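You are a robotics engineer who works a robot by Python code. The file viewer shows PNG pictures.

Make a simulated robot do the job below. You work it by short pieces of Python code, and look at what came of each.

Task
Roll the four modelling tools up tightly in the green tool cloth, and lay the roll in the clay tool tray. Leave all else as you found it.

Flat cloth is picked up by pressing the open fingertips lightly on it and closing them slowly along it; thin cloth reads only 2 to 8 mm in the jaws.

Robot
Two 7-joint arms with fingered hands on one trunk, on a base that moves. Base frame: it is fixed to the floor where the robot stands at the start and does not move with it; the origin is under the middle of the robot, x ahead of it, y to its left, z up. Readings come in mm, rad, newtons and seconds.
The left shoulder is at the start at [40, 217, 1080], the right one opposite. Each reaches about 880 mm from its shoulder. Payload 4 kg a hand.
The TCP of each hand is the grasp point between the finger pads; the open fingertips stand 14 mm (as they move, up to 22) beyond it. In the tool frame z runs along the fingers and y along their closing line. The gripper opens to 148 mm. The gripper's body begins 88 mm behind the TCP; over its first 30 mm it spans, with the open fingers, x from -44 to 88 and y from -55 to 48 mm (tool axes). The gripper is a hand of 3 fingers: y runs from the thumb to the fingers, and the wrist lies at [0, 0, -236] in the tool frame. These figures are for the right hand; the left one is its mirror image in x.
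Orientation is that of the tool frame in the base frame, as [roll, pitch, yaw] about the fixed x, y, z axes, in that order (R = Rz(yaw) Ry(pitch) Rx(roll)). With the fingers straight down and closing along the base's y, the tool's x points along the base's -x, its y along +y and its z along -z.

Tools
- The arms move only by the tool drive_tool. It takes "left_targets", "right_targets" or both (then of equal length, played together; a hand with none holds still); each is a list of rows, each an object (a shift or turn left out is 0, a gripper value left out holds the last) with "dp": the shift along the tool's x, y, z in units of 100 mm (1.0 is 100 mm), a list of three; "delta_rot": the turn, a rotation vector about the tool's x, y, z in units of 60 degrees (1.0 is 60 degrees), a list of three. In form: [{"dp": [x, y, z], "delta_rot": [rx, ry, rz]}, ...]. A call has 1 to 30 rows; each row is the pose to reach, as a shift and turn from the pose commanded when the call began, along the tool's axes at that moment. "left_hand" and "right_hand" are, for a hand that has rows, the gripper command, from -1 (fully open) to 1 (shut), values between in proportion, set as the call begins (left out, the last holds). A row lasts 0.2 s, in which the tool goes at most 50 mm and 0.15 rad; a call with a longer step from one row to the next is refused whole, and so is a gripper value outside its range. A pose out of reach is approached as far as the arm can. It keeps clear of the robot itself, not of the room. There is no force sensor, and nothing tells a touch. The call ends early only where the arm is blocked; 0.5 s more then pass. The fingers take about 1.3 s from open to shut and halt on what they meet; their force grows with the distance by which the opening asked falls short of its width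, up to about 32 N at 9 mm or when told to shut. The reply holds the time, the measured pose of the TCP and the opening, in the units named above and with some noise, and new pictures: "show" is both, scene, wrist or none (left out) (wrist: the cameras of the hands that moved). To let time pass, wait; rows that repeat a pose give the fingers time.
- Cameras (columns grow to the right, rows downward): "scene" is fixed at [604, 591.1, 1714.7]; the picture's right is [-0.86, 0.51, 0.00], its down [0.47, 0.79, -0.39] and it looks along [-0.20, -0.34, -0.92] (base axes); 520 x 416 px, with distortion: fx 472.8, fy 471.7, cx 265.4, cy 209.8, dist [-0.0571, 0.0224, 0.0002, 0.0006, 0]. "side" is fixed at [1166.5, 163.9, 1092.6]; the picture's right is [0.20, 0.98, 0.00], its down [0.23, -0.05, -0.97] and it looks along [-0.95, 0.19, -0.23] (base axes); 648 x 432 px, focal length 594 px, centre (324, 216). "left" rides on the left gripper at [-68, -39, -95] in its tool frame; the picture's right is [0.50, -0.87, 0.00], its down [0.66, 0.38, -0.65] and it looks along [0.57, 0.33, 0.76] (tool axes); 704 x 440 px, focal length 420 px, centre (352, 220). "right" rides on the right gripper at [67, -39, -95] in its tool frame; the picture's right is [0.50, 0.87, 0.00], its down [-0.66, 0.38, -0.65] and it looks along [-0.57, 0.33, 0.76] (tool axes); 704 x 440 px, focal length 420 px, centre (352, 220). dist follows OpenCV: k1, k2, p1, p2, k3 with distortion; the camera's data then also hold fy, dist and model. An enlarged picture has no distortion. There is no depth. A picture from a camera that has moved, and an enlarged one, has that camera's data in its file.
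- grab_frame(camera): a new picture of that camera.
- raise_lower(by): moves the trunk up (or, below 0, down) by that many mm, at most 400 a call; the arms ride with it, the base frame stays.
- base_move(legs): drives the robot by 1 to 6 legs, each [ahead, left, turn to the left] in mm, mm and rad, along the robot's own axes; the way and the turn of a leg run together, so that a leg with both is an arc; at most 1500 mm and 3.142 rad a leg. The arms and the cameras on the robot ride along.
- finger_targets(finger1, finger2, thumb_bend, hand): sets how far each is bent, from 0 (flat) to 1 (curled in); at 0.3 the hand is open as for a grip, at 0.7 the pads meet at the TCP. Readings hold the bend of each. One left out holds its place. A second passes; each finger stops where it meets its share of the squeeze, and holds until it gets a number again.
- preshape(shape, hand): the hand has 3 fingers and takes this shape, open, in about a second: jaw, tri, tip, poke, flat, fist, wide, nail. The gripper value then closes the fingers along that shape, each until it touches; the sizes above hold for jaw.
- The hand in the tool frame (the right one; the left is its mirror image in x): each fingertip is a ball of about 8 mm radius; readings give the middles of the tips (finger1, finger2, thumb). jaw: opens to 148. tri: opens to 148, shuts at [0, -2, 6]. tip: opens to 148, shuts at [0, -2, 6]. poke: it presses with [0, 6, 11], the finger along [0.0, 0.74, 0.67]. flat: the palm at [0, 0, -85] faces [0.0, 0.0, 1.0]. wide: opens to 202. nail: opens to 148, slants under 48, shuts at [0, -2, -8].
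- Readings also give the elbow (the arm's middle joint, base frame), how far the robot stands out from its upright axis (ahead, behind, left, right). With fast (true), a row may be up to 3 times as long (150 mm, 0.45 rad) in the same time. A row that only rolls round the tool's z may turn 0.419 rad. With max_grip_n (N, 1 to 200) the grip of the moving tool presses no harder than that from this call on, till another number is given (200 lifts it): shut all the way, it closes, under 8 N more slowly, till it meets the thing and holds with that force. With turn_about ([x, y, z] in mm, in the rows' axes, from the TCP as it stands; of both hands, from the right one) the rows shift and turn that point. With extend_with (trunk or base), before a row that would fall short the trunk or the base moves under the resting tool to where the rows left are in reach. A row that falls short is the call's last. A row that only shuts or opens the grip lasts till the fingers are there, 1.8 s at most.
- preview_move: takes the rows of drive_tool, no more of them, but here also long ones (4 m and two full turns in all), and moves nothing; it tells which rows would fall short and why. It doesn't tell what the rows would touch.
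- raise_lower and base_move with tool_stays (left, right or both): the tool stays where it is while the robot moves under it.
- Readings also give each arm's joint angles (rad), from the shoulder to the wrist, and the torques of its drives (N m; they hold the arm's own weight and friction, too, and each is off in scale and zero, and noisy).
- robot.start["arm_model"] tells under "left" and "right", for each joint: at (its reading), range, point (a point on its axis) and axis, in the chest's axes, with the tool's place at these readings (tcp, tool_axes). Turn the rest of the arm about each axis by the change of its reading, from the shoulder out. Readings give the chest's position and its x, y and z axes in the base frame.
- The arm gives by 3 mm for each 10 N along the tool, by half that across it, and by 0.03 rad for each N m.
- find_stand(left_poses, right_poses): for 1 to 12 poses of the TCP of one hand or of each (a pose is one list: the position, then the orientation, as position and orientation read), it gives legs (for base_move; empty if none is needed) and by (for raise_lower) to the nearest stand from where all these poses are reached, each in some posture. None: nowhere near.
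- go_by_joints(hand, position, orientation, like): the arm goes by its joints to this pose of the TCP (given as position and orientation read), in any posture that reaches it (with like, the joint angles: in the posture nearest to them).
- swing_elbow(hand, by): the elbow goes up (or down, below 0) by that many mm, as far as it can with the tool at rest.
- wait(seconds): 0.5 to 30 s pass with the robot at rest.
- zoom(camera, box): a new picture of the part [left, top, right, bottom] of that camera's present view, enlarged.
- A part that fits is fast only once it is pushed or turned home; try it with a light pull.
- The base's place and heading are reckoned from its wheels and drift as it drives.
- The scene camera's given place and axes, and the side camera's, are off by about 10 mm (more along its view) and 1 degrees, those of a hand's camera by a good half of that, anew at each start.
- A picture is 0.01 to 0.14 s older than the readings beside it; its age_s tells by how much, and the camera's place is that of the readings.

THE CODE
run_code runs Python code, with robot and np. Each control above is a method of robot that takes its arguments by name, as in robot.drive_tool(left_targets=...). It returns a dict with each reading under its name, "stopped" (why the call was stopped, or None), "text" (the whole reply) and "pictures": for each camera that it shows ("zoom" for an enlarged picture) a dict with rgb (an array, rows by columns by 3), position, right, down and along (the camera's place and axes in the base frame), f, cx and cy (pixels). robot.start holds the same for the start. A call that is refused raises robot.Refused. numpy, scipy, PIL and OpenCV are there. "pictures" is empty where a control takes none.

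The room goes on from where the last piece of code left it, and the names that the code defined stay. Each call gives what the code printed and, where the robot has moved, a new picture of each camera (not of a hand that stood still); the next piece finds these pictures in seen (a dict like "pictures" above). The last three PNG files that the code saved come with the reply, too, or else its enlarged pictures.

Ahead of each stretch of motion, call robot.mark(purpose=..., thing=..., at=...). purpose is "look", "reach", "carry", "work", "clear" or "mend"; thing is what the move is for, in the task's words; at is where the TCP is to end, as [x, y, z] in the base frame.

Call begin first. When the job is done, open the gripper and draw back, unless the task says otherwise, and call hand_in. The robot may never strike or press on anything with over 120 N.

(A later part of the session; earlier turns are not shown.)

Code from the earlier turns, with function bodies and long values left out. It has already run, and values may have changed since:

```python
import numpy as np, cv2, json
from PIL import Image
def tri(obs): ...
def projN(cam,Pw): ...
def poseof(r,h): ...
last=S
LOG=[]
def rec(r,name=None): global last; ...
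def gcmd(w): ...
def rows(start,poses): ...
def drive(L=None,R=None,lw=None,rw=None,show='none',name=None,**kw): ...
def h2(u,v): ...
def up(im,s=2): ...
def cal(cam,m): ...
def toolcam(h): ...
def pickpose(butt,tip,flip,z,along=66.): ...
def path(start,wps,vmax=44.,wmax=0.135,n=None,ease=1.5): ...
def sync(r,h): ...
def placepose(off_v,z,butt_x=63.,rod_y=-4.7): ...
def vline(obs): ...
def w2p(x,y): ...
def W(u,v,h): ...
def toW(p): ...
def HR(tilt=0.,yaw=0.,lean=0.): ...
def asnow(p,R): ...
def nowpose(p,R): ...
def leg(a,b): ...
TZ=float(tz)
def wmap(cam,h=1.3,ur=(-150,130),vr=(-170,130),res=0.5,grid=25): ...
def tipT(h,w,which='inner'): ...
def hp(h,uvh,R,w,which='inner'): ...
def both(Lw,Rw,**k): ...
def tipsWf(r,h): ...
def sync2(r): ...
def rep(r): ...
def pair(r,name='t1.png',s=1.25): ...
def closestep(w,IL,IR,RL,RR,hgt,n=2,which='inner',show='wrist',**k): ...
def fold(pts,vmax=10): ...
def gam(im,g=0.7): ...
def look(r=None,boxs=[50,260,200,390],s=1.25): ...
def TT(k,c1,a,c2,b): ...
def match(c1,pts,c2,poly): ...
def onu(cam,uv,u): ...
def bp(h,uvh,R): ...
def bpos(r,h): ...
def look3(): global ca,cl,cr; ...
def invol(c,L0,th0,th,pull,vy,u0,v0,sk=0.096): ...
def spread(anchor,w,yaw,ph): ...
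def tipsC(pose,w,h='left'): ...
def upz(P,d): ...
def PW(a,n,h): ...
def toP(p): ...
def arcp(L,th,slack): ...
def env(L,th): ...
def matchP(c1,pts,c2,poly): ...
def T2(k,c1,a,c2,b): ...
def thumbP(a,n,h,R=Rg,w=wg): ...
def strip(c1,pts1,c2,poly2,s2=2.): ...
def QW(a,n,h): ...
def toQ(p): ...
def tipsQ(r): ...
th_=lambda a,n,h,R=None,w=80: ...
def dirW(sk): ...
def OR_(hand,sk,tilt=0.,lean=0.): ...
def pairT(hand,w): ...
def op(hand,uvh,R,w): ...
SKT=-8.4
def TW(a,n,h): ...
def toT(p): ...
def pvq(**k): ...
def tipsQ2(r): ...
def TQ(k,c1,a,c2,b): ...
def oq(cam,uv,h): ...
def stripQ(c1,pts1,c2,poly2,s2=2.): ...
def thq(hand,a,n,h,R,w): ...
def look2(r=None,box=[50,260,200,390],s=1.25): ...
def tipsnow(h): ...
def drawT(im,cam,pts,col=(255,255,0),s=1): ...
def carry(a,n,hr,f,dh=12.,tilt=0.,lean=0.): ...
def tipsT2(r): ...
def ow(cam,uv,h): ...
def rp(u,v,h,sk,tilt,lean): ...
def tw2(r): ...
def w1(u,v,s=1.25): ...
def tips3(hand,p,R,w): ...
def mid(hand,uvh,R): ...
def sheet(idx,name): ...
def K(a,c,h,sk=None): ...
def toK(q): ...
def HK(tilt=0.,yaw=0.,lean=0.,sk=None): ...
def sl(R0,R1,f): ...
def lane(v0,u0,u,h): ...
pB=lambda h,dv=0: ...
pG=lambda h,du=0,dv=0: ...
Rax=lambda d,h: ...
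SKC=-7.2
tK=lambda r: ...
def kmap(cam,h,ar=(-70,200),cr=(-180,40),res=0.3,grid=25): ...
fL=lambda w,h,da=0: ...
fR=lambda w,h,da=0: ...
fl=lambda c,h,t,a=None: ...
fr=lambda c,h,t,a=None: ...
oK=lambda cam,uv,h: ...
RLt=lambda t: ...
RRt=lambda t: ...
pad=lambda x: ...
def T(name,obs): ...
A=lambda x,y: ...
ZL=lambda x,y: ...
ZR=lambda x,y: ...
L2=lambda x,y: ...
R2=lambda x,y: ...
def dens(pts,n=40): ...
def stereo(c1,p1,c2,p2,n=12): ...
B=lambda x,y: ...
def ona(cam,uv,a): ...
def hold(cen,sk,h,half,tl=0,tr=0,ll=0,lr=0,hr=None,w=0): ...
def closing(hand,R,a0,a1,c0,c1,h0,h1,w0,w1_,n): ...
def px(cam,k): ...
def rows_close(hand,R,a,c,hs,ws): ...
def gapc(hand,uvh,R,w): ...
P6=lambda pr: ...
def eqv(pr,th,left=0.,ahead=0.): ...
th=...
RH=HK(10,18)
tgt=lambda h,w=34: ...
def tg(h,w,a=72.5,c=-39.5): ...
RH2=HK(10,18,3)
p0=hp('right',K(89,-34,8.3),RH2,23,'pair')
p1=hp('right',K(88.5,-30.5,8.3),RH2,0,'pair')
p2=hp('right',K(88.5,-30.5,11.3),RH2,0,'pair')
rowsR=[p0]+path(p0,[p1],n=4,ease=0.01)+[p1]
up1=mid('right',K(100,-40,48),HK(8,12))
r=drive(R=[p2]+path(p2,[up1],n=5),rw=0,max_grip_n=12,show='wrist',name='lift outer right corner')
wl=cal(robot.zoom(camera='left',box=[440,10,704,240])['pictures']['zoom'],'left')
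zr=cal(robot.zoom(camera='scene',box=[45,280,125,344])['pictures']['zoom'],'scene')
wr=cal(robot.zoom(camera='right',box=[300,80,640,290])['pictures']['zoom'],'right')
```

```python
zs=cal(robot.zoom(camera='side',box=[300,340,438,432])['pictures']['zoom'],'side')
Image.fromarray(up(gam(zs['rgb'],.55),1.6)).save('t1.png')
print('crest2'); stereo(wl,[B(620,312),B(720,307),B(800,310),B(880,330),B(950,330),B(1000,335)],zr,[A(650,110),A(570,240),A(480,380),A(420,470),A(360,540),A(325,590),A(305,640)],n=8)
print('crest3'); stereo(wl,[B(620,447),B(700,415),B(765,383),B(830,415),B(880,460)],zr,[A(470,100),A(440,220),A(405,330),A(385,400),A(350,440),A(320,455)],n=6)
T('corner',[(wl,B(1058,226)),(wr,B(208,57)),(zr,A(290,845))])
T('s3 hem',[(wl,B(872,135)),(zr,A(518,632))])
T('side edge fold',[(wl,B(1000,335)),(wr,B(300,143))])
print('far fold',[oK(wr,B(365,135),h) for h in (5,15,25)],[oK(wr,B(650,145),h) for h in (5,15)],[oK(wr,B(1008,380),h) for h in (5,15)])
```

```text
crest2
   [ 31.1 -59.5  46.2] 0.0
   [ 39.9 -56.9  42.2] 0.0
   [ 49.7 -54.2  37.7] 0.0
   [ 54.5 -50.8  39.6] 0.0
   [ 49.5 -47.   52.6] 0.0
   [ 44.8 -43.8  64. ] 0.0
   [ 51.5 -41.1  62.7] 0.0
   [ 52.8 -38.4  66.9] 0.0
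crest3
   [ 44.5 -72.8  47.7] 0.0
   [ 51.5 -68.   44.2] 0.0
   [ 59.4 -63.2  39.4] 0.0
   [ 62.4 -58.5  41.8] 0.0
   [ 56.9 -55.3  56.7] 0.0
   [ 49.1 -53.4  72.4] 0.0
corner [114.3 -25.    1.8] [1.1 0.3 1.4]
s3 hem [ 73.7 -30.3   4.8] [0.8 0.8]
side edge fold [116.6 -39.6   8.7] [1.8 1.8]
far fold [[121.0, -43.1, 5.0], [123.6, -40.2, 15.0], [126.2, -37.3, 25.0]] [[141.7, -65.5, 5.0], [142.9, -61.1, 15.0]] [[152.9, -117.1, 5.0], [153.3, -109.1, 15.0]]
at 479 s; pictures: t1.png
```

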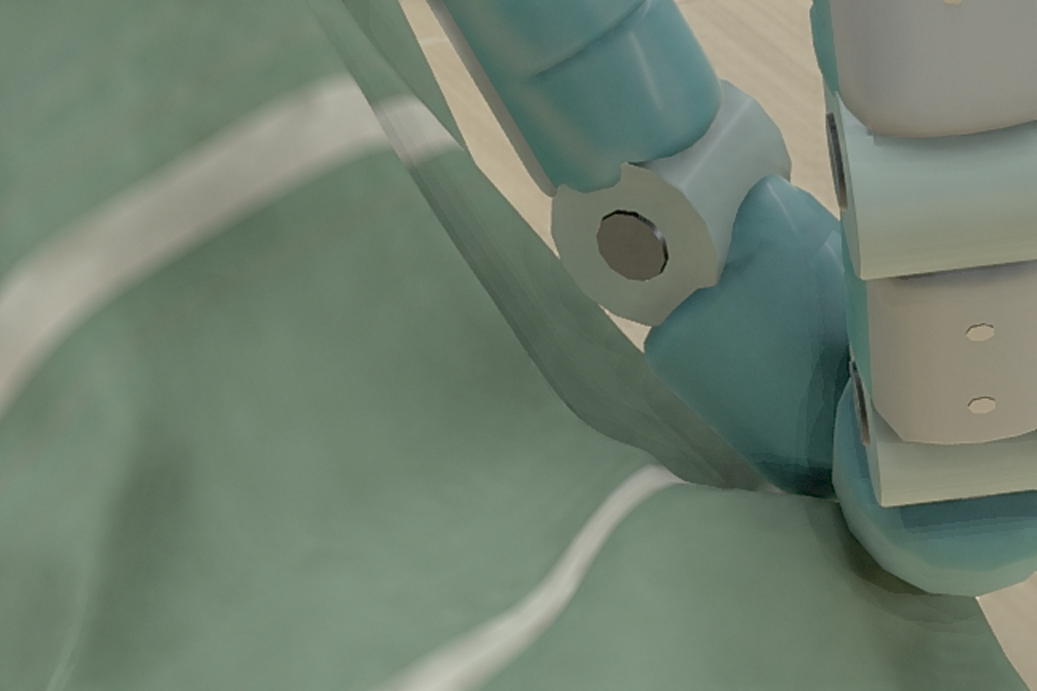

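```python
import inspect
cams=look2()
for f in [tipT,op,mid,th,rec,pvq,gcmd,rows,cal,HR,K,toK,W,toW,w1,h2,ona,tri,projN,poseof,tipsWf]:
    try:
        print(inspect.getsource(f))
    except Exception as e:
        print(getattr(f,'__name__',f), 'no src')
print(TZ,SKC,SKT)
print(last['text'][:2500])
```

```text
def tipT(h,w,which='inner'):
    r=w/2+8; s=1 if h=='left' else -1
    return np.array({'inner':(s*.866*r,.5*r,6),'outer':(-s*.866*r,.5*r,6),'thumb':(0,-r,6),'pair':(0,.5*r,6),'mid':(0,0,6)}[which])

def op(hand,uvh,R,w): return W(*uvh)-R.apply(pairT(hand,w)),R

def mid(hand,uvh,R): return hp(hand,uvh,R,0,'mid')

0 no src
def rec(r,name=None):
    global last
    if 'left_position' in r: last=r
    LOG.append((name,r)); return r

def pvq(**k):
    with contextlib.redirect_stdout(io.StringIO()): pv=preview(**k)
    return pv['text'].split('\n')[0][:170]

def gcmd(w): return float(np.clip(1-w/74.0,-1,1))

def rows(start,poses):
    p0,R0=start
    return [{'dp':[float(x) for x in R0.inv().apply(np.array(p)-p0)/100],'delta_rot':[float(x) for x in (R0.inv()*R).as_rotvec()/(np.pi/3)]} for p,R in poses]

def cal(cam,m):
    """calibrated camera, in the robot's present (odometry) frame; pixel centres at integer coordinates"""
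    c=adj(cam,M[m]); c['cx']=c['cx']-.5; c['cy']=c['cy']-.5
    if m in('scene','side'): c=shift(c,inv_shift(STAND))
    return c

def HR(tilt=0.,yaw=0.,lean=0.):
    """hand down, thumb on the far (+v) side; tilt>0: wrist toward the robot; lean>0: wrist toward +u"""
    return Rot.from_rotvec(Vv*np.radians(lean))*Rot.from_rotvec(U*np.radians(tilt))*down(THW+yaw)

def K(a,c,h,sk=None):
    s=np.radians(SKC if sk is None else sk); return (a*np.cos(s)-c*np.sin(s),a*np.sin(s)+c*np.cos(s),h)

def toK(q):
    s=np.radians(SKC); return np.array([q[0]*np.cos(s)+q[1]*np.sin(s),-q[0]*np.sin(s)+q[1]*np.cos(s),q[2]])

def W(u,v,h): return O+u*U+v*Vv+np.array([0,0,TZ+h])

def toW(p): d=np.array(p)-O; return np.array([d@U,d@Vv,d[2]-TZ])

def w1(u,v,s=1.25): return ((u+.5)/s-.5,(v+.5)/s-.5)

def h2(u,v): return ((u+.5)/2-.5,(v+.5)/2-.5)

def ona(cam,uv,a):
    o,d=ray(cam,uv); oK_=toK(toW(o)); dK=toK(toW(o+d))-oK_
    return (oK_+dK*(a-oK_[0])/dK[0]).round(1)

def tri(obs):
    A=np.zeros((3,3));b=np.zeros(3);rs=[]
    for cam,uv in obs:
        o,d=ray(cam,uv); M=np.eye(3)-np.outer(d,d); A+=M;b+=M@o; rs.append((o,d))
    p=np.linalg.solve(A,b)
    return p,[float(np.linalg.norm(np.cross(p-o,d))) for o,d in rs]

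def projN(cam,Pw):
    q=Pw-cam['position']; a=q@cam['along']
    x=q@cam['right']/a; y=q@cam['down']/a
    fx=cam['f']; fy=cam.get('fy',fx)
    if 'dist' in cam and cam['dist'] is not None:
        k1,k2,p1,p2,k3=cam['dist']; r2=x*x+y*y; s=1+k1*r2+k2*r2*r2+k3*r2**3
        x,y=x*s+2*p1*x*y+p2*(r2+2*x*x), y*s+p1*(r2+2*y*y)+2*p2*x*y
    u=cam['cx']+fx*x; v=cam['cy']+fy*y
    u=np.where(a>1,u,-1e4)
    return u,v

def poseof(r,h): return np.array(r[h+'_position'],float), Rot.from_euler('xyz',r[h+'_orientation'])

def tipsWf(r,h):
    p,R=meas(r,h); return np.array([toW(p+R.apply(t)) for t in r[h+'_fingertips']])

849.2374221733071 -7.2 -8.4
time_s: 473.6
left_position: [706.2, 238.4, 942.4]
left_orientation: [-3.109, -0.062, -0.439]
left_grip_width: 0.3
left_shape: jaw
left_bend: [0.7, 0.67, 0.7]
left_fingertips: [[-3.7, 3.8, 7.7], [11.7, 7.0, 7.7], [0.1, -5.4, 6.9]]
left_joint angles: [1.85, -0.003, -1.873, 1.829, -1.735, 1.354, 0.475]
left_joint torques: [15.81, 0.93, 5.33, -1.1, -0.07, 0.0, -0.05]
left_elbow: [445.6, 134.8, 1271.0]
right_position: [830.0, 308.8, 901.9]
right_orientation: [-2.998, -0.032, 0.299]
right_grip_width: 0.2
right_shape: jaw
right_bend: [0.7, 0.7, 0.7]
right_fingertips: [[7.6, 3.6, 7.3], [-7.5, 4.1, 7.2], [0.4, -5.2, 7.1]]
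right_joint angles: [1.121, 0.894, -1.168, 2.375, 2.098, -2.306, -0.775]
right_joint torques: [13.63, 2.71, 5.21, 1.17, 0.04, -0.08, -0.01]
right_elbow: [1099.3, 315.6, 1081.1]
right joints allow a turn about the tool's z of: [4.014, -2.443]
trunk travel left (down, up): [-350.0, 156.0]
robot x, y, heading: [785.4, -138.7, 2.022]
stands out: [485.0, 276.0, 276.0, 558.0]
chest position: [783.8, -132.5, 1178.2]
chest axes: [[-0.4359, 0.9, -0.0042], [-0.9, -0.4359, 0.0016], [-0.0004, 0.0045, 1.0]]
at 482 s; pictures: t1.png, t2.png
```

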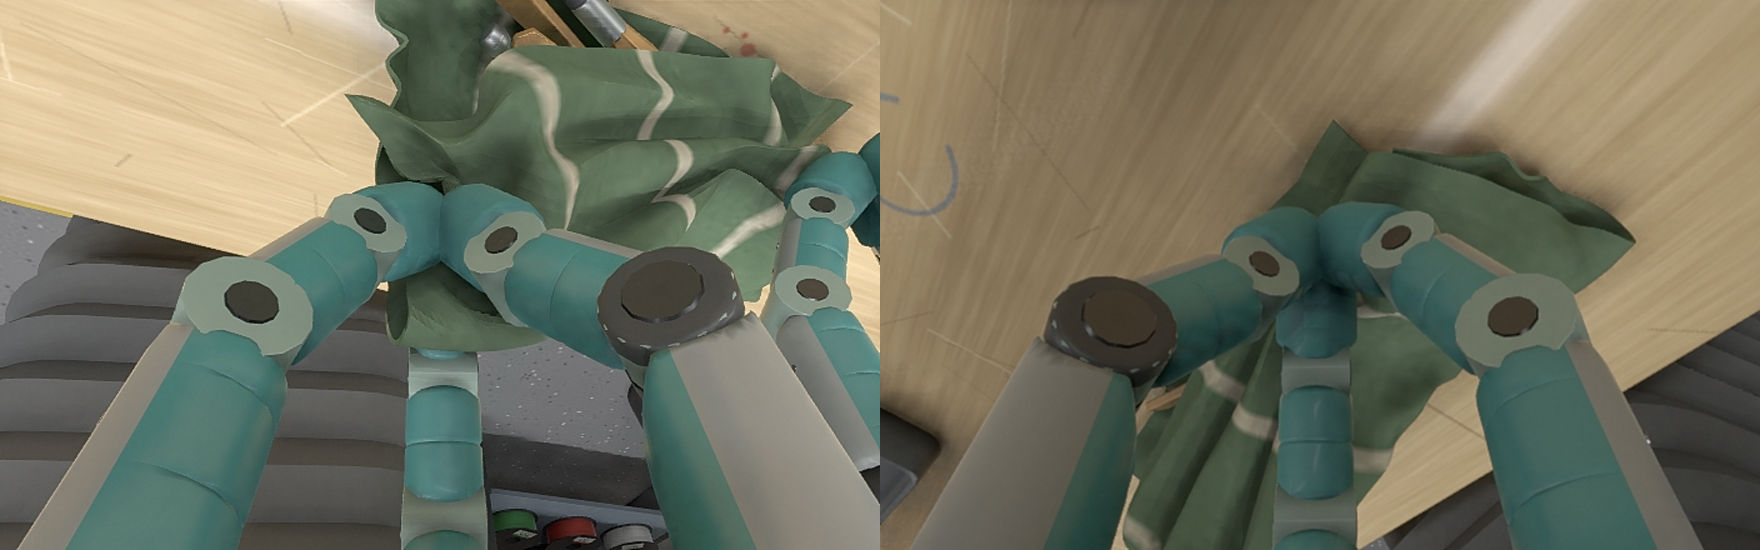

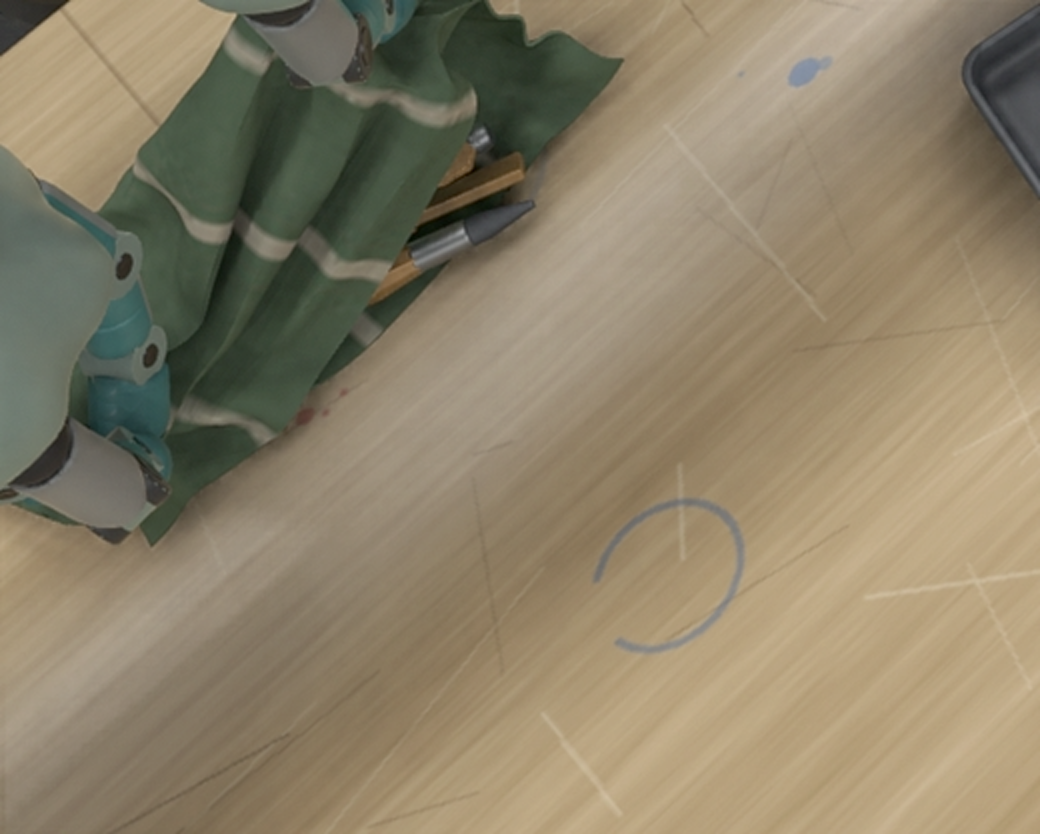

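```python
s=robot.grab_frame(camera='scene')['pictures']['scene']; d=robot.grab_frame(camera='side')['pictures']['side']
Image.fromarray(up(s['rgb'],2)).save('t1.png'); Image.fromarray(up(d['rgb'],2)).save('t2.png')
a=robot.zoom(camera='scene',box=[20,215,170,365])['pictures']['zoom']
Image.fromarray(up(gam(a['rgb'],.8),2)).save('t3.png')
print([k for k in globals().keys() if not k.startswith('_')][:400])
```

```text
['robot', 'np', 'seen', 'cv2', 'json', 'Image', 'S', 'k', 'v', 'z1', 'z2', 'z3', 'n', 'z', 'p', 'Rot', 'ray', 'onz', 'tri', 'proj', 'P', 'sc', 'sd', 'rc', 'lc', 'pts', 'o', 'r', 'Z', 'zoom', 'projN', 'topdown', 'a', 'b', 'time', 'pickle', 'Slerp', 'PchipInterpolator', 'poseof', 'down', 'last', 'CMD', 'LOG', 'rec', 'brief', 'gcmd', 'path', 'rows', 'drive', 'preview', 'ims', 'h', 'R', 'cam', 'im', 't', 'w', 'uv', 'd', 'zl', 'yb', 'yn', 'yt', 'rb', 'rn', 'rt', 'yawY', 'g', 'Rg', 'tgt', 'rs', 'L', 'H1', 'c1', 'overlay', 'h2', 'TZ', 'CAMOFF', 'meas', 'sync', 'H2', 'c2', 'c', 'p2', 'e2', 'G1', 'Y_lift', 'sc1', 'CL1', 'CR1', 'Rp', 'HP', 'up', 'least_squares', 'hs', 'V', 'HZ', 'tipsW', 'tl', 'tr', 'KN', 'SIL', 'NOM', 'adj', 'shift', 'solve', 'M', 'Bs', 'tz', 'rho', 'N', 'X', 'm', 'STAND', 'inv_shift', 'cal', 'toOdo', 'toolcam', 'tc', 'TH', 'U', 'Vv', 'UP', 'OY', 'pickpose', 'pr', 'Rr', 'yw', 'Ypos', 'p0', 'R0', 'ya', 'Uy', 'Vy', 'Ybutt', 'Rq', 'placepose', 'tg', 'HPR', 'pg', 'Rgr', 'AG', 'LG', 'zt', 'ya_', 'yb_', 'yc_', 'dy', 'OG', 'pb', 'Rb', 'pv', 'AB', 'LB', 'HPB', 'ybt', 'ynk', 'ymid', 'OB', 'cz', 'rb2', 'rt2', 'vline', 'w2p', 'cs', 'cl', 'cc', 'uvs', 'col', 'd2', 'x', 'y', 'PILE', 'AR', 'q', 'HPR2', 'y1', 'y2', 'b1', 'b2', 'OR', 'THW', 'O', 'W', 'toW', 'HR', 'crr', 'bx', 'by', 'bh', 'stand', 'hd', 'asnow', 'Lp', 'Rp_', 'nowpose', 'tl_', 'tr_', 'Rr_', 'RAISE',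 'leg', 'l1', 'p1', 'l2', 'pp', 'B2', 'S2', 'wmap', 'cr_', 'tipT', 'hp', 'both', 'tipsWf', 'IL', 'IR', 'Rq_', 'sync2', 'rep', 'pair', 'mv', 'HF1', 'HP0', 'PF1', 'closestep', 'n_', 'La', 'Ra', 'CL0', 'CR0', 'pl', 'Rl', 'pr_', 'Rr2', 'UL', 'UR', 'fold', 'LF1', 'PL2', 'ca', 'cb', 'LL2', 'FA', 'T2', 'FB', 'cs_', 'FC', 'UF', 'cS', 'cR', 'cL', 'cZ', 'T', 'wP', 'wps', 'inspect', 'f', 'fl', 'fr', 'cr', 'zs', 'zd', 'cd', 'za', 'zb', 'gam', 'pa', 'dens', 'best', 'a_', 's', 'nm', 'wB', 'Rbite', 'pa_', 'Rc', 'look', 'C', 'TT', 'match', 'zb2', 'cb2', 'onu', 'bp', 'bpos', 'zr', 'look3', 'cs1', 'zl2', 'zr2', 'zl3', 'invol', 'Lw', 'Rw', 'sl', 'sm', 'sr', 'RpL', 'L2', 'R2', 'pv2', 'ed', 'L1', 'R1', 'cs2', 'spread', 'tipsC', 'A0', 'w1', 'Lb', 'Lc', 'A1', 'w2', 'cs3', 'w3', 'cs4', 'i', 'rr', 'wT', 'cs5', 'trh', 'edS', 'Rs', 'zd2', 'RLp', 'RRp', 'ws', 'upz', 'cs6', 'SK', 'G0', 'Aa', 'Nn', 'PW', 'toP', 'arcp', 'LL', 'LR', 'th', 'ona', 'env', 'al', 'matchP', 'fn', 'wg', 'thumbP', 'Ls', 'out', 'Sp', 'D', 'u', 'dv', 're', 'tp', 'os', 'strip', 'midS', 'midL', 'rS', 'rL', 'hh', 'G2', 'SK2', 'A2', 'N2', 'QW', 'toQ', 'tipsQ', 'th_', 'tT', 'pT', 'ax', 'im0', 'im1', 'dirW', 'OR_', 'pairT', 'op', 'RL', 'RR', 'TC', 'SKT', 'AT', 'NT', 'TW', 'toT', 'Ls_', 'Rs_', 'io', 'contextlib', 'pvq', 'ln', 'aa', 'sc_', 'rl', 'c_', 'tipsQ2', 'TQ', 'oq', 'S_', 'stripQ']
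at 485 s; pictures: t1.png, t2.png, t3.png
```

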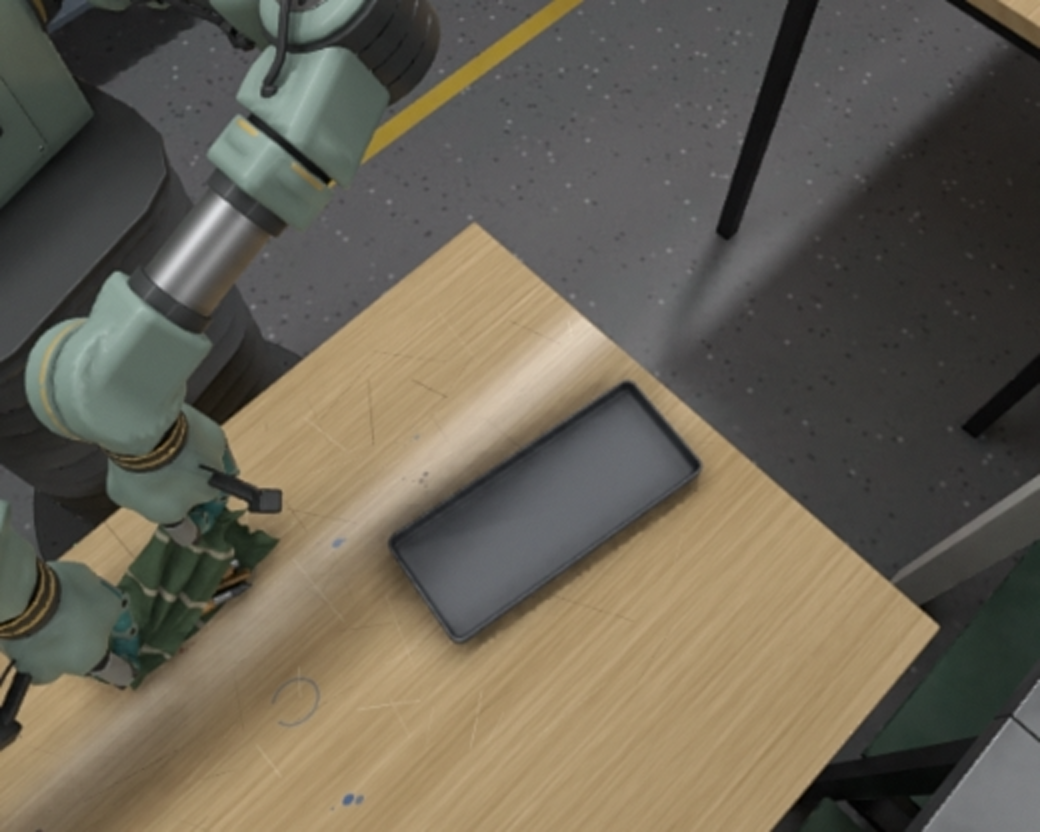

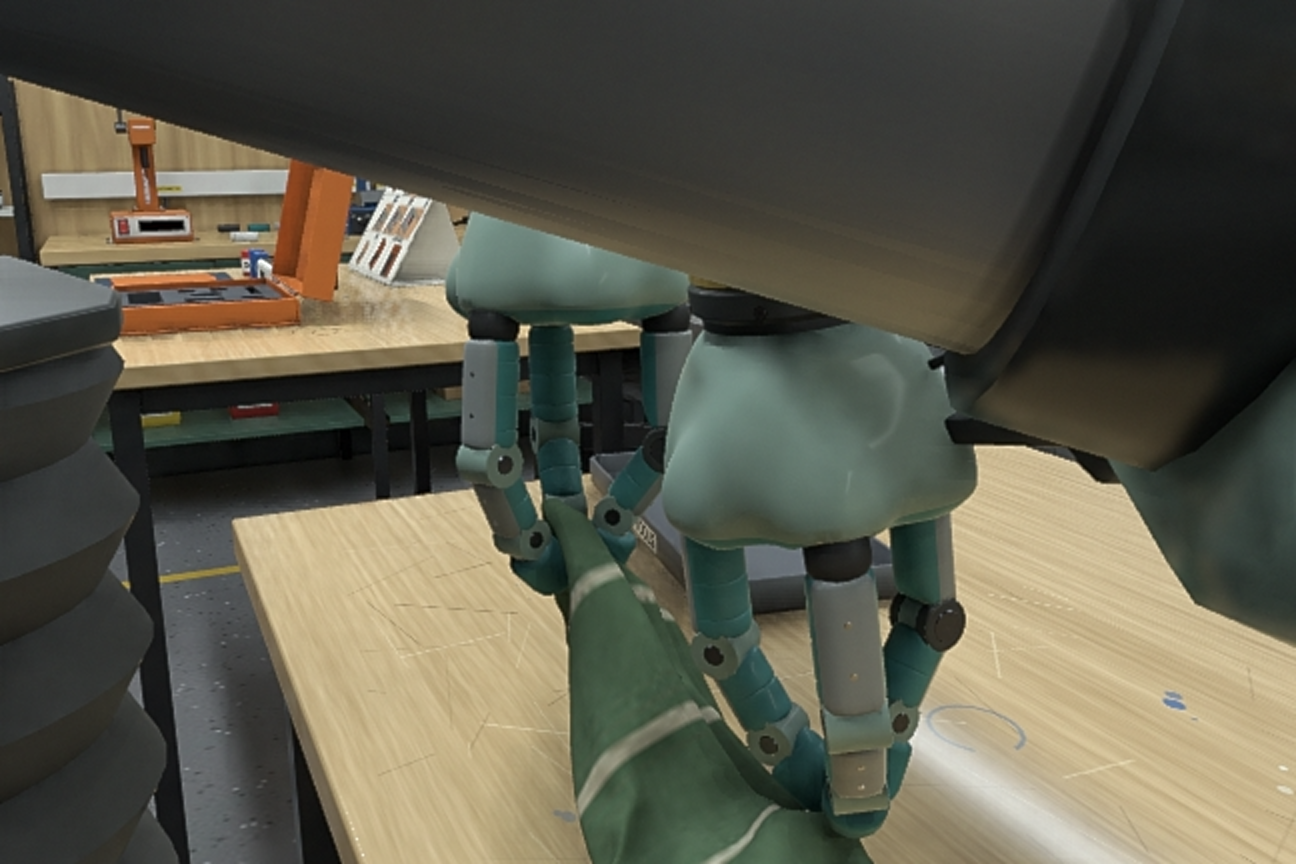

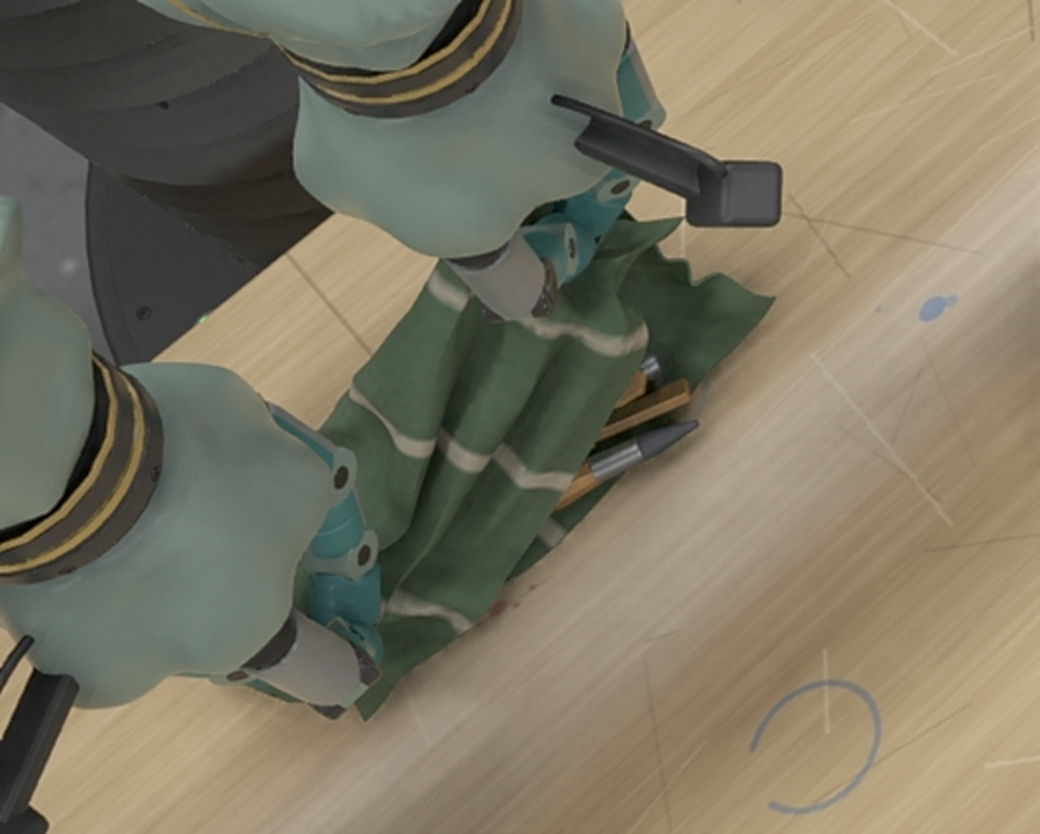

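```python
st=robot.start['pictures']
print(st.keys())
Image.fromarray(up(st['scene']['rgb'],2)).save('t1.png')
for i,(nm,r) in enumerate(LOG):
    if 'left_position' in r:
        try:
            t=tK(r)
            print(i,nm,r['time_s'],'L',np.round(t['left']).astype(int).tolist(),r['left_grip_width'],'R',np.round(t['right']).astype(int).tolist(),r['right_grip_width'])
        except Exception as e: print(i,nm,'err',e)
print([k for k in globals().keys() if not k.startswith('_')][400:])
```

```text
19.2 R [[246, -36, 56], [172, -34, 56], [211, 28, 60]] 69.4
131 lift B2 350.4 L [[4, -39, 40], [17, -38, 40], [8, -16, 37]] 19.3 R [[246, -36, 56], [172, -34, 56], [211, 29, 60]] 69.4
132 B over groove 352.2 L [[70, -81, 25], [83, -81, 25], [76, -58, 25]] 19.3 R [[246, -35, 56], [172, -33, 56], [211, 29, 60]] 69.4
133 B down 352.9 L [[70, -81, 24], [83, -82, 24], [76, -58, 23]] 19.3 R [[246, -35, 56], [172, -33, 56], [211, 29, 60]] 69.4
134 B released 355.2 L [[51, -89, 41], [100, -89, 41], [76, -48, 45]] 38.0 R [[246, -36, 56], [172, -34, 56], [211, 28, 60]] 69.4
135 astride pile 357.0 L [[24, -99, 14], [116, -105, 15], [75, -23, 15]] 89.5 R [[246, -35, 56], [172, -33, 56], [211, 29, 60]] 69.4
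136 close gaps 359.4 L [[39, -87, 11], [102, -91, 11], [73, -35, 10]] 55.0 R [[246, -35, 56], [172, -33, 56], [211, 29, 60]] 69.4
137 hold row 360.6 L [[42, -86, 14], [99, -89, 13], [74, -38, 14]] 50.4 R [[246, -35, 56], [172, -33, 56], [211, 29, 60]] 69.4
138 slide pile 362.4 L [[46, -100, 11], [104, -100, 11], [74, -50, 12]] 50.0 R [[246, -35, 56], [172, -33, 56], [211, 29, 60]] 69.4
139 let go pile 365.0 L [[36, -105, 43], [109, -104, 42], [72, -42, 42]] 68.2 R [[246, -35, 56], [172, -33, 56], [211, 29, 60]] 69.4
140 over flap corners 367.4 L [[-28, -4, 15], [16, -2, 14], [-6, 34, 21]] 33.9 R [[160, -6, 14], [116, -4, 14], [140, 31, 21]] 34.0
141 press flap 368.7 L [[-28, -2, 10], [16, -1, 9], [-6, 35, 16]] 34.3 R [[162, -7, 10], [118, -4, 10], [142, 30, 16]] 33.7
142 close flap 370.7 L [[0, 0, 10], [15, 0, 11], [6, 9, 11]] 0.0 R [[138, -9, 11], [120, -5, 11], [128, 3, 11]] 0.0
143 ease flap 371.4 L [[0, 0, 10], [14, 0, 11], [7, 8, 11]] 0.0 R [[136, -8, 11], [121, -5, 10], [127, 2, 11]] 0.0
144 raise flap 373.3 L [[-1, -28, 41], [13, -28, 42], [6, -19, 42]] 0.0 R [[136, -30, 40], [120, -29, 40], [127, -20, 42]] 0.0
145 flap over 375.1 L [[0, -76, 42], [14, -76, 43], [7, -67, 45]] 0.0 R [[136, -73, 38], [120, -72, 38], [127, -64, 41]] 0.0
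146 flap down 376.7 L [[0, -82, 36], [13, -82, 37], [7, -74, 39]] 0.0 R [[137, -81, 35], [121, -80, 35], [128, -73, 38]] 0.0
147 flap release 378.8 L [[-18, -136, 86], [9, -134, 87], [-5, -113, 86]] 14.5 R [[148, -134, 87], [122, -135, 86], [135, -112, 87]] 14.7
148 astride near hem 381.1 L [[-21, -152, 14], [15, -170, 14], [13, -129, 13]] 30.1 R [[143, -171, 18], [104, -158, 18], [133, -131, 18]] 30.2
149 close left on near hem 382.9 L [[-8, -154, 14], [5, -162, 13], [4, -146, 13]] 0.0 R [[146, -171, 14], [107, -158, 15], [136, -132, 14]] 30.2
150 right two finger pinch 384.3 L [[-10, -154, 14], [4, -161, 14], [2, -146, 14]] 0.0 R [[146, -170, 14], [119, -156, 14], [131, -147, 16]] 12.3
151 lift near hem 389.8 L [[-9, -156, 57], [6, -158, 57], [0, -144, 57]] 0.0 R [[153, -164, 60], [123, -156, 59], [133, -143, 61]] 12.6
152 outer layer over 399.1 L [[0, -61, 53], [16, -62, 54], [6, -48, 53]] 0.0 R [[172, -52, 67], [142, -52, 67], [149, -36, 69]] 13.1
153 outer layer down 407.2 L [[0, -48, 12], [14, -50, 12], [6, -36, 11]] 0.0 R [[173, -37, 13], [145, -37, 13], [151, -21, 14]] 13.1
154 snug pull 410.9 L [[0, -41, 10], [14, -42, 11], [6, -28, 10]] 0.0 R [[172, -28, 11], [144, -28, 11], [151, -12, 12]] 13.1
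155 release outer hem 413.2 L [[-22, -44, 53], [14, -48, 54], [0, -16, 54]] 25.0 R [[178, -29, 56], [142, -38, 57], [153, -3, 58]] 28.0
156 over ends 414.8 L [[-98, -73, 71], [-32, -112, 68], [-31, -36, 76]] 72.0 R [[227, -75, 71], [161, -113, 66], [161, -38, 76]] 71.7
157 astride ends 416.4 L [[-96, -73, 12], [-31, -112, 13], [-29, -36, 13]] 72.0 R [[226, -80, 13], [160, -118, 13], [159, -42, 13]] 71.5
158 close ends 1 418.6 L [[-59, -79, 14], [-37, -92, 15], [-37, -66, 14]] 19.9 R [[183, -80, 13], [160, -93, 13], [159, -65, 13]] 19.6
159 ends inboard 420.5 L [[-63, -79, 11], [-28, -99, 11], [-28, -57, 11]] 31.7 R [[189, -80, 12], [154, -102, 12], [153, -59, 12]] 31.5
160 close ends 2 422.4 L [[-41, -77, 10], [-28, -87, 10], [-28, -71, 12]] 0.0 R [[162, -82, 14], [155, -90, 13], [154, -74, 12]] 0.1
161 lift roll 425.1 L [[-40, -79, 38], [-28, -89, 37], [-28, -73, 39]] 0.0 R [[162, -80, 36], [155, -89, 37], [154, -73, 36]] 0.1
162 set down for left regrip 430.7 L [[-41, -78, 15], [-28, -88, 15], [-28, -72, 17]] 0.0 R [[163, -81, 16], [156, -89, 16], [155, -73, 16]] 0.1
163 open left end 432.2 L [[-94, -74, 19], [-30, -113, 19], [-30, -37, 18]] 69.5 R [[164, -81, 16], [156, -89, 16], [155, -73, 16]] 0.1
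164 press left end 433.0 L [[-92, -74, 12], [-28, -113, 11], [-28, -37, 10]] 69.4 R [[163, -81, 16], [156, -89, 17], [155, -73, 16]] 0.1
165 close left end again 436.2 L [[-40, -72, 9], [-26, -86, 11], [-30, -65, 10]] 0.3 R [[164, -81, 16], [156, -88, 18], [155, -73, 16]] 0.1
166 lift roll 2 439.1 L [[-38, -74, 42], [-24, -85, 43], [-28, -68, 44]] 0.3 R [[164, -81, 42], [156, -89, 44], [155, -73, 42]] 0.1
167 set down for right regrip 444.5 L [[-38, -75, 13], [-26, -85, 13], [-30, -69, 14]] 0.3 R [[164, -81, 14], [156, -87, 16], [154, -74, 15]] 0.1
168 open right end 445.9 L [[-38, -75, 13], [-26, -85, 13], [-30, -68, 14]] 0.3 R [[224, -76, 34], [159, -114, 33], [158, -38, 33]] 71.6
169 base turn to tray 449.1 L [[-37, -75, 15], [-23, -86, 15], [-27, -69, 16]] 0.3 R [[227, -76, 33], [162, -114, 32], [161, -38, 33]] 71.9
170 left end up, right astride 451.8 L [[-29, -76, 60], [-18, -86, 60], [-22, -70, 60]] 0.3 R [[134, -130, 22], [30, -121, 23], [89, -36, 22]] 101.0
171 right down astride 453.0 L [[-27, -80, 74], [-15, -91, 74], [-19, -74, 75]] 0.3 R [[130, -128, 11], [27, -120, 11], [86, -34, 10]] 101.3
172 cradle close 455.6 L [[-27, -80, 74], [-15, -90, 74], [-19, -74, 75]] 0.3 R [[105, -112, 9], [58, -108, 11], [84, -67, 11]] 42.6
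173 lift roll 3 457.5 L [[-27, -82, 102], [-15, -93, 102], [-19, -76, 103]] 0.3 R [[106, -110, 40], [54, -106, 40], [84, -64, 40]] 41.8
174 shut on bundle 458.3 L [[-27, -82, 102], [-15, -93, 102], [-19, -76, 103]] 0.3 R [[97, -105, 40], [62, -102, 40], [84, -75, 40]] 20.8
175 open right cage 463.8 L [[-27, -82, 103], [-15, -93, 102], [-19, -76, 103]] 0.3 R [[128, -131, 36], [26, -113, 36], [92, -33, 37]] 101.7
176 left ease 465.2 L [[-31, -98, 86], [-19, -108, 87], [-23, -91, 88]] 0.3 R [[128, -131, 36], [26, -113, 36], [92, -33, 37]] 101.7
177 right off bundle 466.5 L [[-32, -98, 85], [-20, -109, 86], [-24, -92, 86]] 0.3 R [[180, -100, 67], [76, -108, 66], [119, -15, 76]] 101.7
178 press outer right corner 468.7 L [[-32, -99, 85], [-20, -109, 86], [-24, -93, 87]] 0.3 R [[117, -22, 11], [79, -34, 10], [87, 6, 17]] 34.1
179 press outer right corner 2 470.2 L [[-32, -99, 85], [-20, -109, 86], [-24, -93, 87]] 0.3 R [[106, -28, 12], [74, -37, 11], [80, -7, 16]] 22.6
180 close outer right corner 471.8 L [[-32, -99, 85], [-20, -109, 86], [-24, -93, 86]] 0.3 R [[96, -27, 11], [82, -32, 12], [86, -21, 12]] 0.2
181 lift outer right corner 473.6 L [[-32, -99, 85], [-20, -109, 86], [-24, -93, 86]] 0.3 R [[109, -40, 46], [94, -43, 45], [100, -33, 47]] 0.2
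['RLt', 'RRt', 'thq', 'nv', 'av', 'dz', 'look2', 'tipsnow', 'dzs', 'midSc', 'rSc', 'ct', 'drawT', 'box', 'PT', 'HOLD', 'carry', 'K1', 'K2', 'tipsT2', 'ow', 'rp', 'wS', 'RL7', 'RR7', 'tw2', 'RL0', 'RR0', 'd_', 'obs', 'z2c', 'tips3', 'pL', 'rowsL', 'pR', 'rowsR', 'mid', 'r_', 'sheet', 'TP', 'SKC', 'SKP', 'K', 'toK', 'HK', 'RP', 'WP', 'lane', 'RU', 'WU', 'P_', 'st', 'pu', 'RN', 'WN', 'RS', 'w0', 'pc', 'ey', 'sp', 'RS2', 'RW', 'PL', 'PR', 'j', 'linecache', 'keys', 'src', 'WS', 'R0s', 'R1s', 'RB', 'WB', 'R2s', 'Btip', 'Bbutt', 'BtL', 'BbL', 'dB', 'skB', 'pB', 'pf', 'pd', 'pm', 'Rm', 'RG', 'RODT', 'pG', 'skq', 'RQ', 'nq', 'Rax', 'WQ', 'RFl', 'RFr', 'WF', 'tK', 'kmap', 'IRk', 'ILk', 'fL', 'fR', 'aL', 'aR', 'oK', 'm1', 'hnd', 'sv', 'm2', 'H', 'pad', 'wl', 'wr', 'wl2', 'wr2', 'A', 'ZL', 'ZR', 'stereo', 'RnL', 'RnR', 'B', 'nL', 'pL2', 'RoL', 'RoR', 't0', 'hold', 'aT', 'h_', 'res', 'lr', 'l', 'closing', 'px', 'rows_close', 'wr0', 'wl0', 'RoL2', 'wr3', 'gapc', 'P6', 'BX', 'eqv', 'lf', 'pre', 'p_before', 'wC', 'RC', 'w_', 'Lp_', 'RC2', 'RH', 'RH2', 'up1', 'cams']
at 485 s; pictures: t1.png
```

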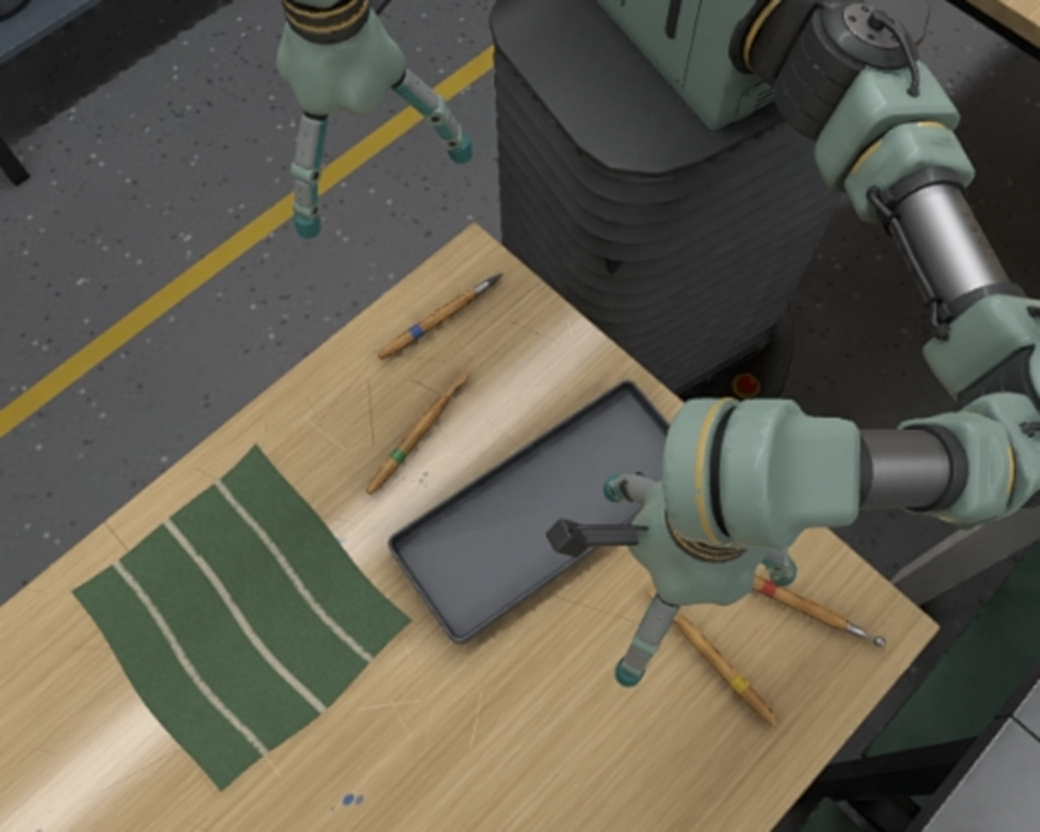

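```python
for i,(nm,r) in enumerate(LOG[:132]):
    if i>=28 and 'left_position' in r:
        try:
            t=tK(r)
            print(i,nm,'L',np.round(t['left']).astype(int).tolist(),round(r['left_grip_width']),'R',np.round(t['right']).astype(int).tolist(),round(r['right_grip_width']))
        except Exception as e: print(i,nm,'err',e)
c0=cal(st['scene'],'scene')
cs_=[np.array(oK(c0,h2(*q),1)) for q in [(255,445),(74,593),(222,789),(410,621)]]
print(cs_,[np.linalg.norm(cs_[i]-cs_[i-1]).round(0) for i in range(4)])
for a_,b_ in [((379,357),(501,275)),((369,492),(468,374)),((775,724),(655,596)),((884,642),(755,583))]:
    print(np.linalg.norm(np.array(oK(c0,h2(*a_),7))-np.array(oK(c0,h2(*b_),7))))
```

```text
9, 10], [40, -49, 13], [6, -49, 13]] 23 R [[106, 21, 59], [92, 22, 62], [100, 33, 61]] 0
68 None L [[24, -79, 10], [42, -51, 14], [7, -50, 14]] 23 R [[106, 21, 60], [92, 22, 62], [100, 33, 61]] 0
69 spread1 L [[23, -80, 10], [45, -37, 14], [1, -36, 13]] 44 R [[105, 24, 54], [92, 25, 57], [100, 36, 56]] 0
70 spread2 L [[23, -85, 12], [60, -17, 15], [-12, -15, 14]] 71 R [[104, 20, 44], [91, 21, 47], [99, 32, 46]] 0
71 None L [[22, -90, 33], [60, -28, 38], [-13, -27, 39]] 68 R [[105, 21, 44], [91, 22, 47], [99, 33, 46]] 0
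72 laycorner L [[-103, -121, 37], [-51, -121, 37], [-76, -76, 40]] 44 R [[110, 3, 24], [98, 5, 28], [107, 14, 31]] 0
73 None L [[-103, -121, 38], [-51, -121, 38], [-76, -76, 42]] 44 R [[121, -37, 18], [95, -35, 23], [112, -14, 28]] 16
74 hoverT L [[-103, -121, 38], [-51, -121, 38], [-77, -76, 42]] 44 R [[104, -135, 36], [53, -128, 37], [83, -87, 40]] 45
75 iron1 L [[-104, -121, 38], [-51, -121, 38], [-77, -76, 42]] 44 R [[104, -134, 29], [53, -128, 30], [83, -87, 33]] 46
76 pressT L [[-103, -127, 10], [-51, -125, 10], [-76, -82, 13]] 45 R [[99, -139, 10], [48, -134, 11], [77, -92, 14]] 45
77 closeT L [[-69, -124, 11], [-51, -124, 10], [-58, -112, 11]] 0 R [[65, -140, 11], [46, -135, 10], [55, -126, 11]] 0
78 easeT L [[-69, -125, 13], [-53, -122, 14], [-60, -115, 13]] 0 R [[63, -139, 11], [49, -135, 10], [55, -126, 11]] 0
79 tailup L [[-61, -32, 107], [-45, -30, 109], [-52, -21, 108]] 0 R [[69, -30, 117], [54, -28, 117], [60, -19, 117]] 0
80 tailover L [[-60, 68, 33], [-44, 71, 35], [-50, 77, 30]] 0 R [[73, 82, 34], [58, 84, 31], [64, 92, 27]] 0
81 release tail L [[-67, 100, 56], [-29, 100, 57], [-48, 132, 58]] 29 R [[91, 108, 55], [53, 109, 58], [74, 142, 57]] 27
82 over bundle L [[-25, -28, 39], [57, -29, 39], [16, 44, 38]] 80 R [[220, 106, 142], [181, 107, 142], [202, 140, 145]] 27
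83 down on bundle L [[-25, -28, 12], [57, -30, 12], [16, 44, 11]] 80 R [[220, 106, 142], [182, 106, 143], [202, 139, 145]] 27
84 grip bundle L [[-12, -23, 11], [45, -22, 11], [17, 31, 11]] 53 R [[221, 106, 142], [182, 107, 143], [203, 140, 146]] 27
85 lift bundle L [[-20, -24, 38], [48, -24, 38], [16, 22, 35]] 44 R [[220, 107, 142], [182, 107, 143], [202, 140, 145]] 27
86 down on bundle 2 L [[-32, -47, 11], [51, -53, 11], [16, 21, 12]] 80 R [[220, 106, 142], [182, 106, 143], [202, 139, 145]] 27
87 sink L [[-32, -46, 11], [50, -53, 11], [16, 21, 12]] 80 R [[220, 106, 142], [181, 106, 143], [202, 139, 145]] 27
88 grip bundle 2 L [[-12, -36, 11], [33, -41, 12], [15, 11, 9]] 50 R [[220, 106, 142], [182, 107, 143], [202, 140, 145]] 27
89 test lift 2 L [[-17, -35, 23], [35, -39, 23], [12, 6, 27]] 43 R [[220, 107, 142], [182, 107, 143], [202, 140, 145]] 27
90 over ends L [[-121, -8, 50], [-59, -50, 50], [-55, 25, 50]] 71 R [[173, -30, 45], [95, -67, 45], [103, 20, 45]] 84
91 thumbs on tail L [[-120, -6, 10], [-59, -48, 11], [-55, 26, 9]] 71 R [[165, -35, 12], [87, -72, 13], [94, 15, 11]] 84
92 snug tail L [[-121, 9, 9], [-57, -34, 10], [-53, 41, 9]] 71 R [[166, -19, 10], [88, -56, 11], [96, 31, 9]] 84
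93 centre on ends L [[-120, 3, 20], [-56, -40, 20], [-51, 36, 19]] 73 R [[167, -24, 12], [89, -61, 13], [96, 26, 13]] 84
94 pinch right end L [[-120, 3, 20], [-56, -40, 20], [-52, 36, 19]] 73 R [[129, -23, 12], [84, -44, 13], [88, 8, 13]] 42
95 pinch left end L [[-120, 3, 20], [-62, -29, 17], [-63, 18, 17]] 44 R [[108, -21, 12], [94, -27, 12], [97, -11, 12]] 0
96 raise left for pinch L [[-120, 2, 26], [-66, -25, 23], [-72, 3, 27]] 33 R [[108, -21, 12], [94, -27, 12], [96, -12, 12]] 0
97 test lift 3 L [[-120, 2, 46], [-65, -23, 44], [-73, 4, 47]] 33 R [[107, -21, 33], [92, -27, 34], [95, -11, 34]] 0
98 carry to tray L [[-406, -31, 82], [-350, -43, 81], [-359, -28, 85]] 32 R [[-179, -42, 66], [-193, -49, 70], [-191, -33, 71]] 0
99 drag back L [[-161, -38, 60], [-95, -68, 85], [-105, 8, 84]] 72 R [[131, 1, 13], [118, -8, 14], [117, 8, 14]] 0
100 release right end L [[-143, -66, 25], [-82, -93, 63], [-96, -18, 63]] 72 R [[185, 15, 51], [135, -27, 51], [124, 37, 51]] 60
101 tips on strip L [[-93, 35, 12], [-61, 22, 10], [-65, 58, 14]] 26 R [[77, 56, 12], [47, 35, 10], [43, 70, 14]] 28
102 draw tail out L [[-99, 86, 13], [-66, 72, 11], [-71, 110, 15]] 26 R [[71, 111, 13], [43, 87, 10], [38, 124, 15]] 27
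103 press tail L [[-94, 52, 11], [-61, 39, 11], [-66, 76, 11]] 26 R [[76, 74, 11], [48, 52, 12], [43, 88, 11]] 27
104 pinch tail L [[-81, 52, 10], [-70, 50, 12], [-71, 62, 10]] 0 R [[59, 71, 12], [51, 62, 11], [53, 75, 12]] 0
105 lift tail L [[-76, 35, 40], [-65, 35, 41], [-68, 45, 39]] 0 R [[62, 52, 39], [52, 46, 39], [54, 58, 39]] 0
106 press tail L L [[-75, 13, 9], [-31, 26, 10], [-63, 58, 10]] 39 R [[63, 51, 39], [52, 45, 39], [55, 57, 39]] 0
107 pinch tail L L [[-61, 19, 10], [-45, 22, 11], [-56, 32, 10]] 0 R [[63, 53, 39], [53, 46, 39], [53, 58, 38]] 0
108 press tail R L [[-60, 19, 10], [-44, 22, 11], [-56, 32, 10]] 0 R [[83, 49, 11], [50, 23, 11], [44, 65, 11]] 34
109 pinch tail R L [[-60, 19, 10], [-44, 22, 11], [-56, 32, 10]] 0 R [[68, 46, 10], [53, 34, 10], [53, 50, 9]] 0
110 lift tail 2 L [[-60, -4, 54], [-45, 0, 53], [-56, 10, 52]] 0 R [[70, 22, 50], [57, 13, 51], [57, 29, 51]] 0
111 open outer layer L [[-42, -142, 21], [-28, -140, 19], [-40, -130, 18]] 0 R [[86, -109, 17], [73, -118, 18], [73, -102, 18]] 0
112 to push start L [[-128, -54, 14], [-69, -88, 40], [-71, -15, 39]] 70 R [[140, -47, 11], [70, -44, 12], [107, 9, 37]] 64
113 unroll far flap L [[-128, -54, 14], [-69, -88, 40], [-72, -15, 40]] 70 R [[139, 20, 11], [68, 22, 12], [106, 75, 37]] 64
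114 to near hem L [[-125, -49, 10], [-62, -77, 36], [-72, -5, 35]] 70 R [[106, -35, 28], [55, -47, 28], [70, 3, 28]] 43
115 unroll near 1 L [[-123, -50, 9], [-62, -77, 36], [-72, -4, 35]] 70 R [[147, -115, 12], [60, -131, 11], [90, -48, 11]] 86
116 pin for spread L [[-125, -49, 9], [-62, -77, 36], [-72, -4, 35]] 70 R [[116, -103, 12], [84, -94, 11], [108, -70, 10]] 24
117 spread near corner L [[-125, -49, 9], [-62, -77, 36], [-72, -4, 35]] 70 R [[145, -208, 13], [8, -171, 14], [108, -71, 9]] 148
118 draw cloth back L [[-125, -49, 9], [-62, -77, 36], [-72, -4, 35]] 70 R [[139, -141, 31], [2, -104, 32], [102, -6, 9]] 147
119 smooth wrinkle L [[-125, -49, 9], [-62, -77, 36], [-72, -4, 35]] 70 R [[154, -143, 32], [17, -106, 33], [117, -8, 9]] 148
120 behind R+Y L [[-111, -59, 12], [-50, -90, 39], [-56, -17, 39]] 70 R [[166, -142, 62], [29, -105, 63], [129, -7, 38]] 148
121 push R+Y L [[-23, -50, 12], [38, -81, 39], [32, -8, 39]] 70 R [[220, -64, 59], [149, -65, 58], [183, -3, 58]] 66
122 behind G L [[-110, -83, 13], [-49, -112, 42], [-58, -40, 42]] 70 R [[220, -64, 60], [149, -65, 59], [183, -2, 59]] 66
123 push G L [[-24, -68, 12], [36, -98, 42], [28, -25, 42]] 70 R [[220, -64, 60], [150, -64, 59], [184, -2, 58]] 66
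124 over row L [[-90, -71, 53], [-17, -62, 53], [-61, -3, 52]] 70 R [[126, -69, 26], [53, -77, 26], [83, -10, 26]] 70
125 slide row L [[-76, -60, 53], [-33, -55, 54], [-59, -18, 54]] 35 R [[121, -101, 11], [48, -103, 12], [84, -38, 12]] 70
126 square row L [[-76, -60, 52], [-33, -55, 53], [-59, -18, 53]] 35 R [[118, -103, 12], [55, -103, 12], [85, -48, 13]] 56
127 let go row L [[-76, -60, 52], [-33, -55, 53], [-59, -18, 53]] 35 R [[124, -105, 13], [50, -106, 13], [86, -42, 13]] 69
128 over B L [[-22, -47, 28], [21, -43, 29], [-3, -5, 29]] 35 R [[246, -36, 56], [172, -34, 56], [211, 29, 59]] 69
129 at B2 L [[-20, -48, 11], [23, -44, 12], [-2, -8, 11]] 36 R [[246, -36, 56], [172, -34, 56], [211, 28, 60]] 69
130 close B2 L [[-4, -40, 12], [9, -40, 12], [-1, -17, 9]] 19 R [[246, -36, 56], [172, -34, 56], [211, 28, 60]] 69
131 lift B2 L [[4, -39, 40], [17, -38, 40], [8, -16, 37]] 19 R [[246, -36, 56], [172, -34, 56], [211, 29, 60]] 69
[array([ -96.1, -164.3,    1. ]), array([ 117.9, -137.5,    1. ]), array([92. , 96.1,  1. ]), array([-121.5,   72.6,    1. ])] [np.float64(238.0), np.float64(216.0), np.float64(235.0), np.float64(215.0)]
157.7507210760065
156.54944905683953
152.21261445754092
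126.1627916622013
at 485 s; pictures: none, as the robot has not moved
```

```python
zr_=robot.zoom(camera='right',box=[180,60,640,440])['pictures']['zoom']
zl_=robot.zoom(camera='left',box=[380,0,704,220])['pictures']['zoom']
print(zr_['rgb'].shape,zl_['rgb'].shape)
Image.fromarray(up(gam(zr_['rgb'],.65),2)).save('t1.png'); Image.fromarray(up(gam(zl_['rgb'],.65),2)).save('t2.png')
zs_=robot.zoom(camera='scene',box=[55,275,135,355])['pictures']['zoom']
Image.fromarray(up(gam(zs_['rgb'],.65),2)).save('t3.png')
czr=cal(zr_,'right'); czl=cal(zl_,'left'); czs=cal(zs_,'scene')
```

```text
(440, 704, 3) (440, 704, 3)
at 488 s; pictures: t1.png, t2.png, t3.png
```

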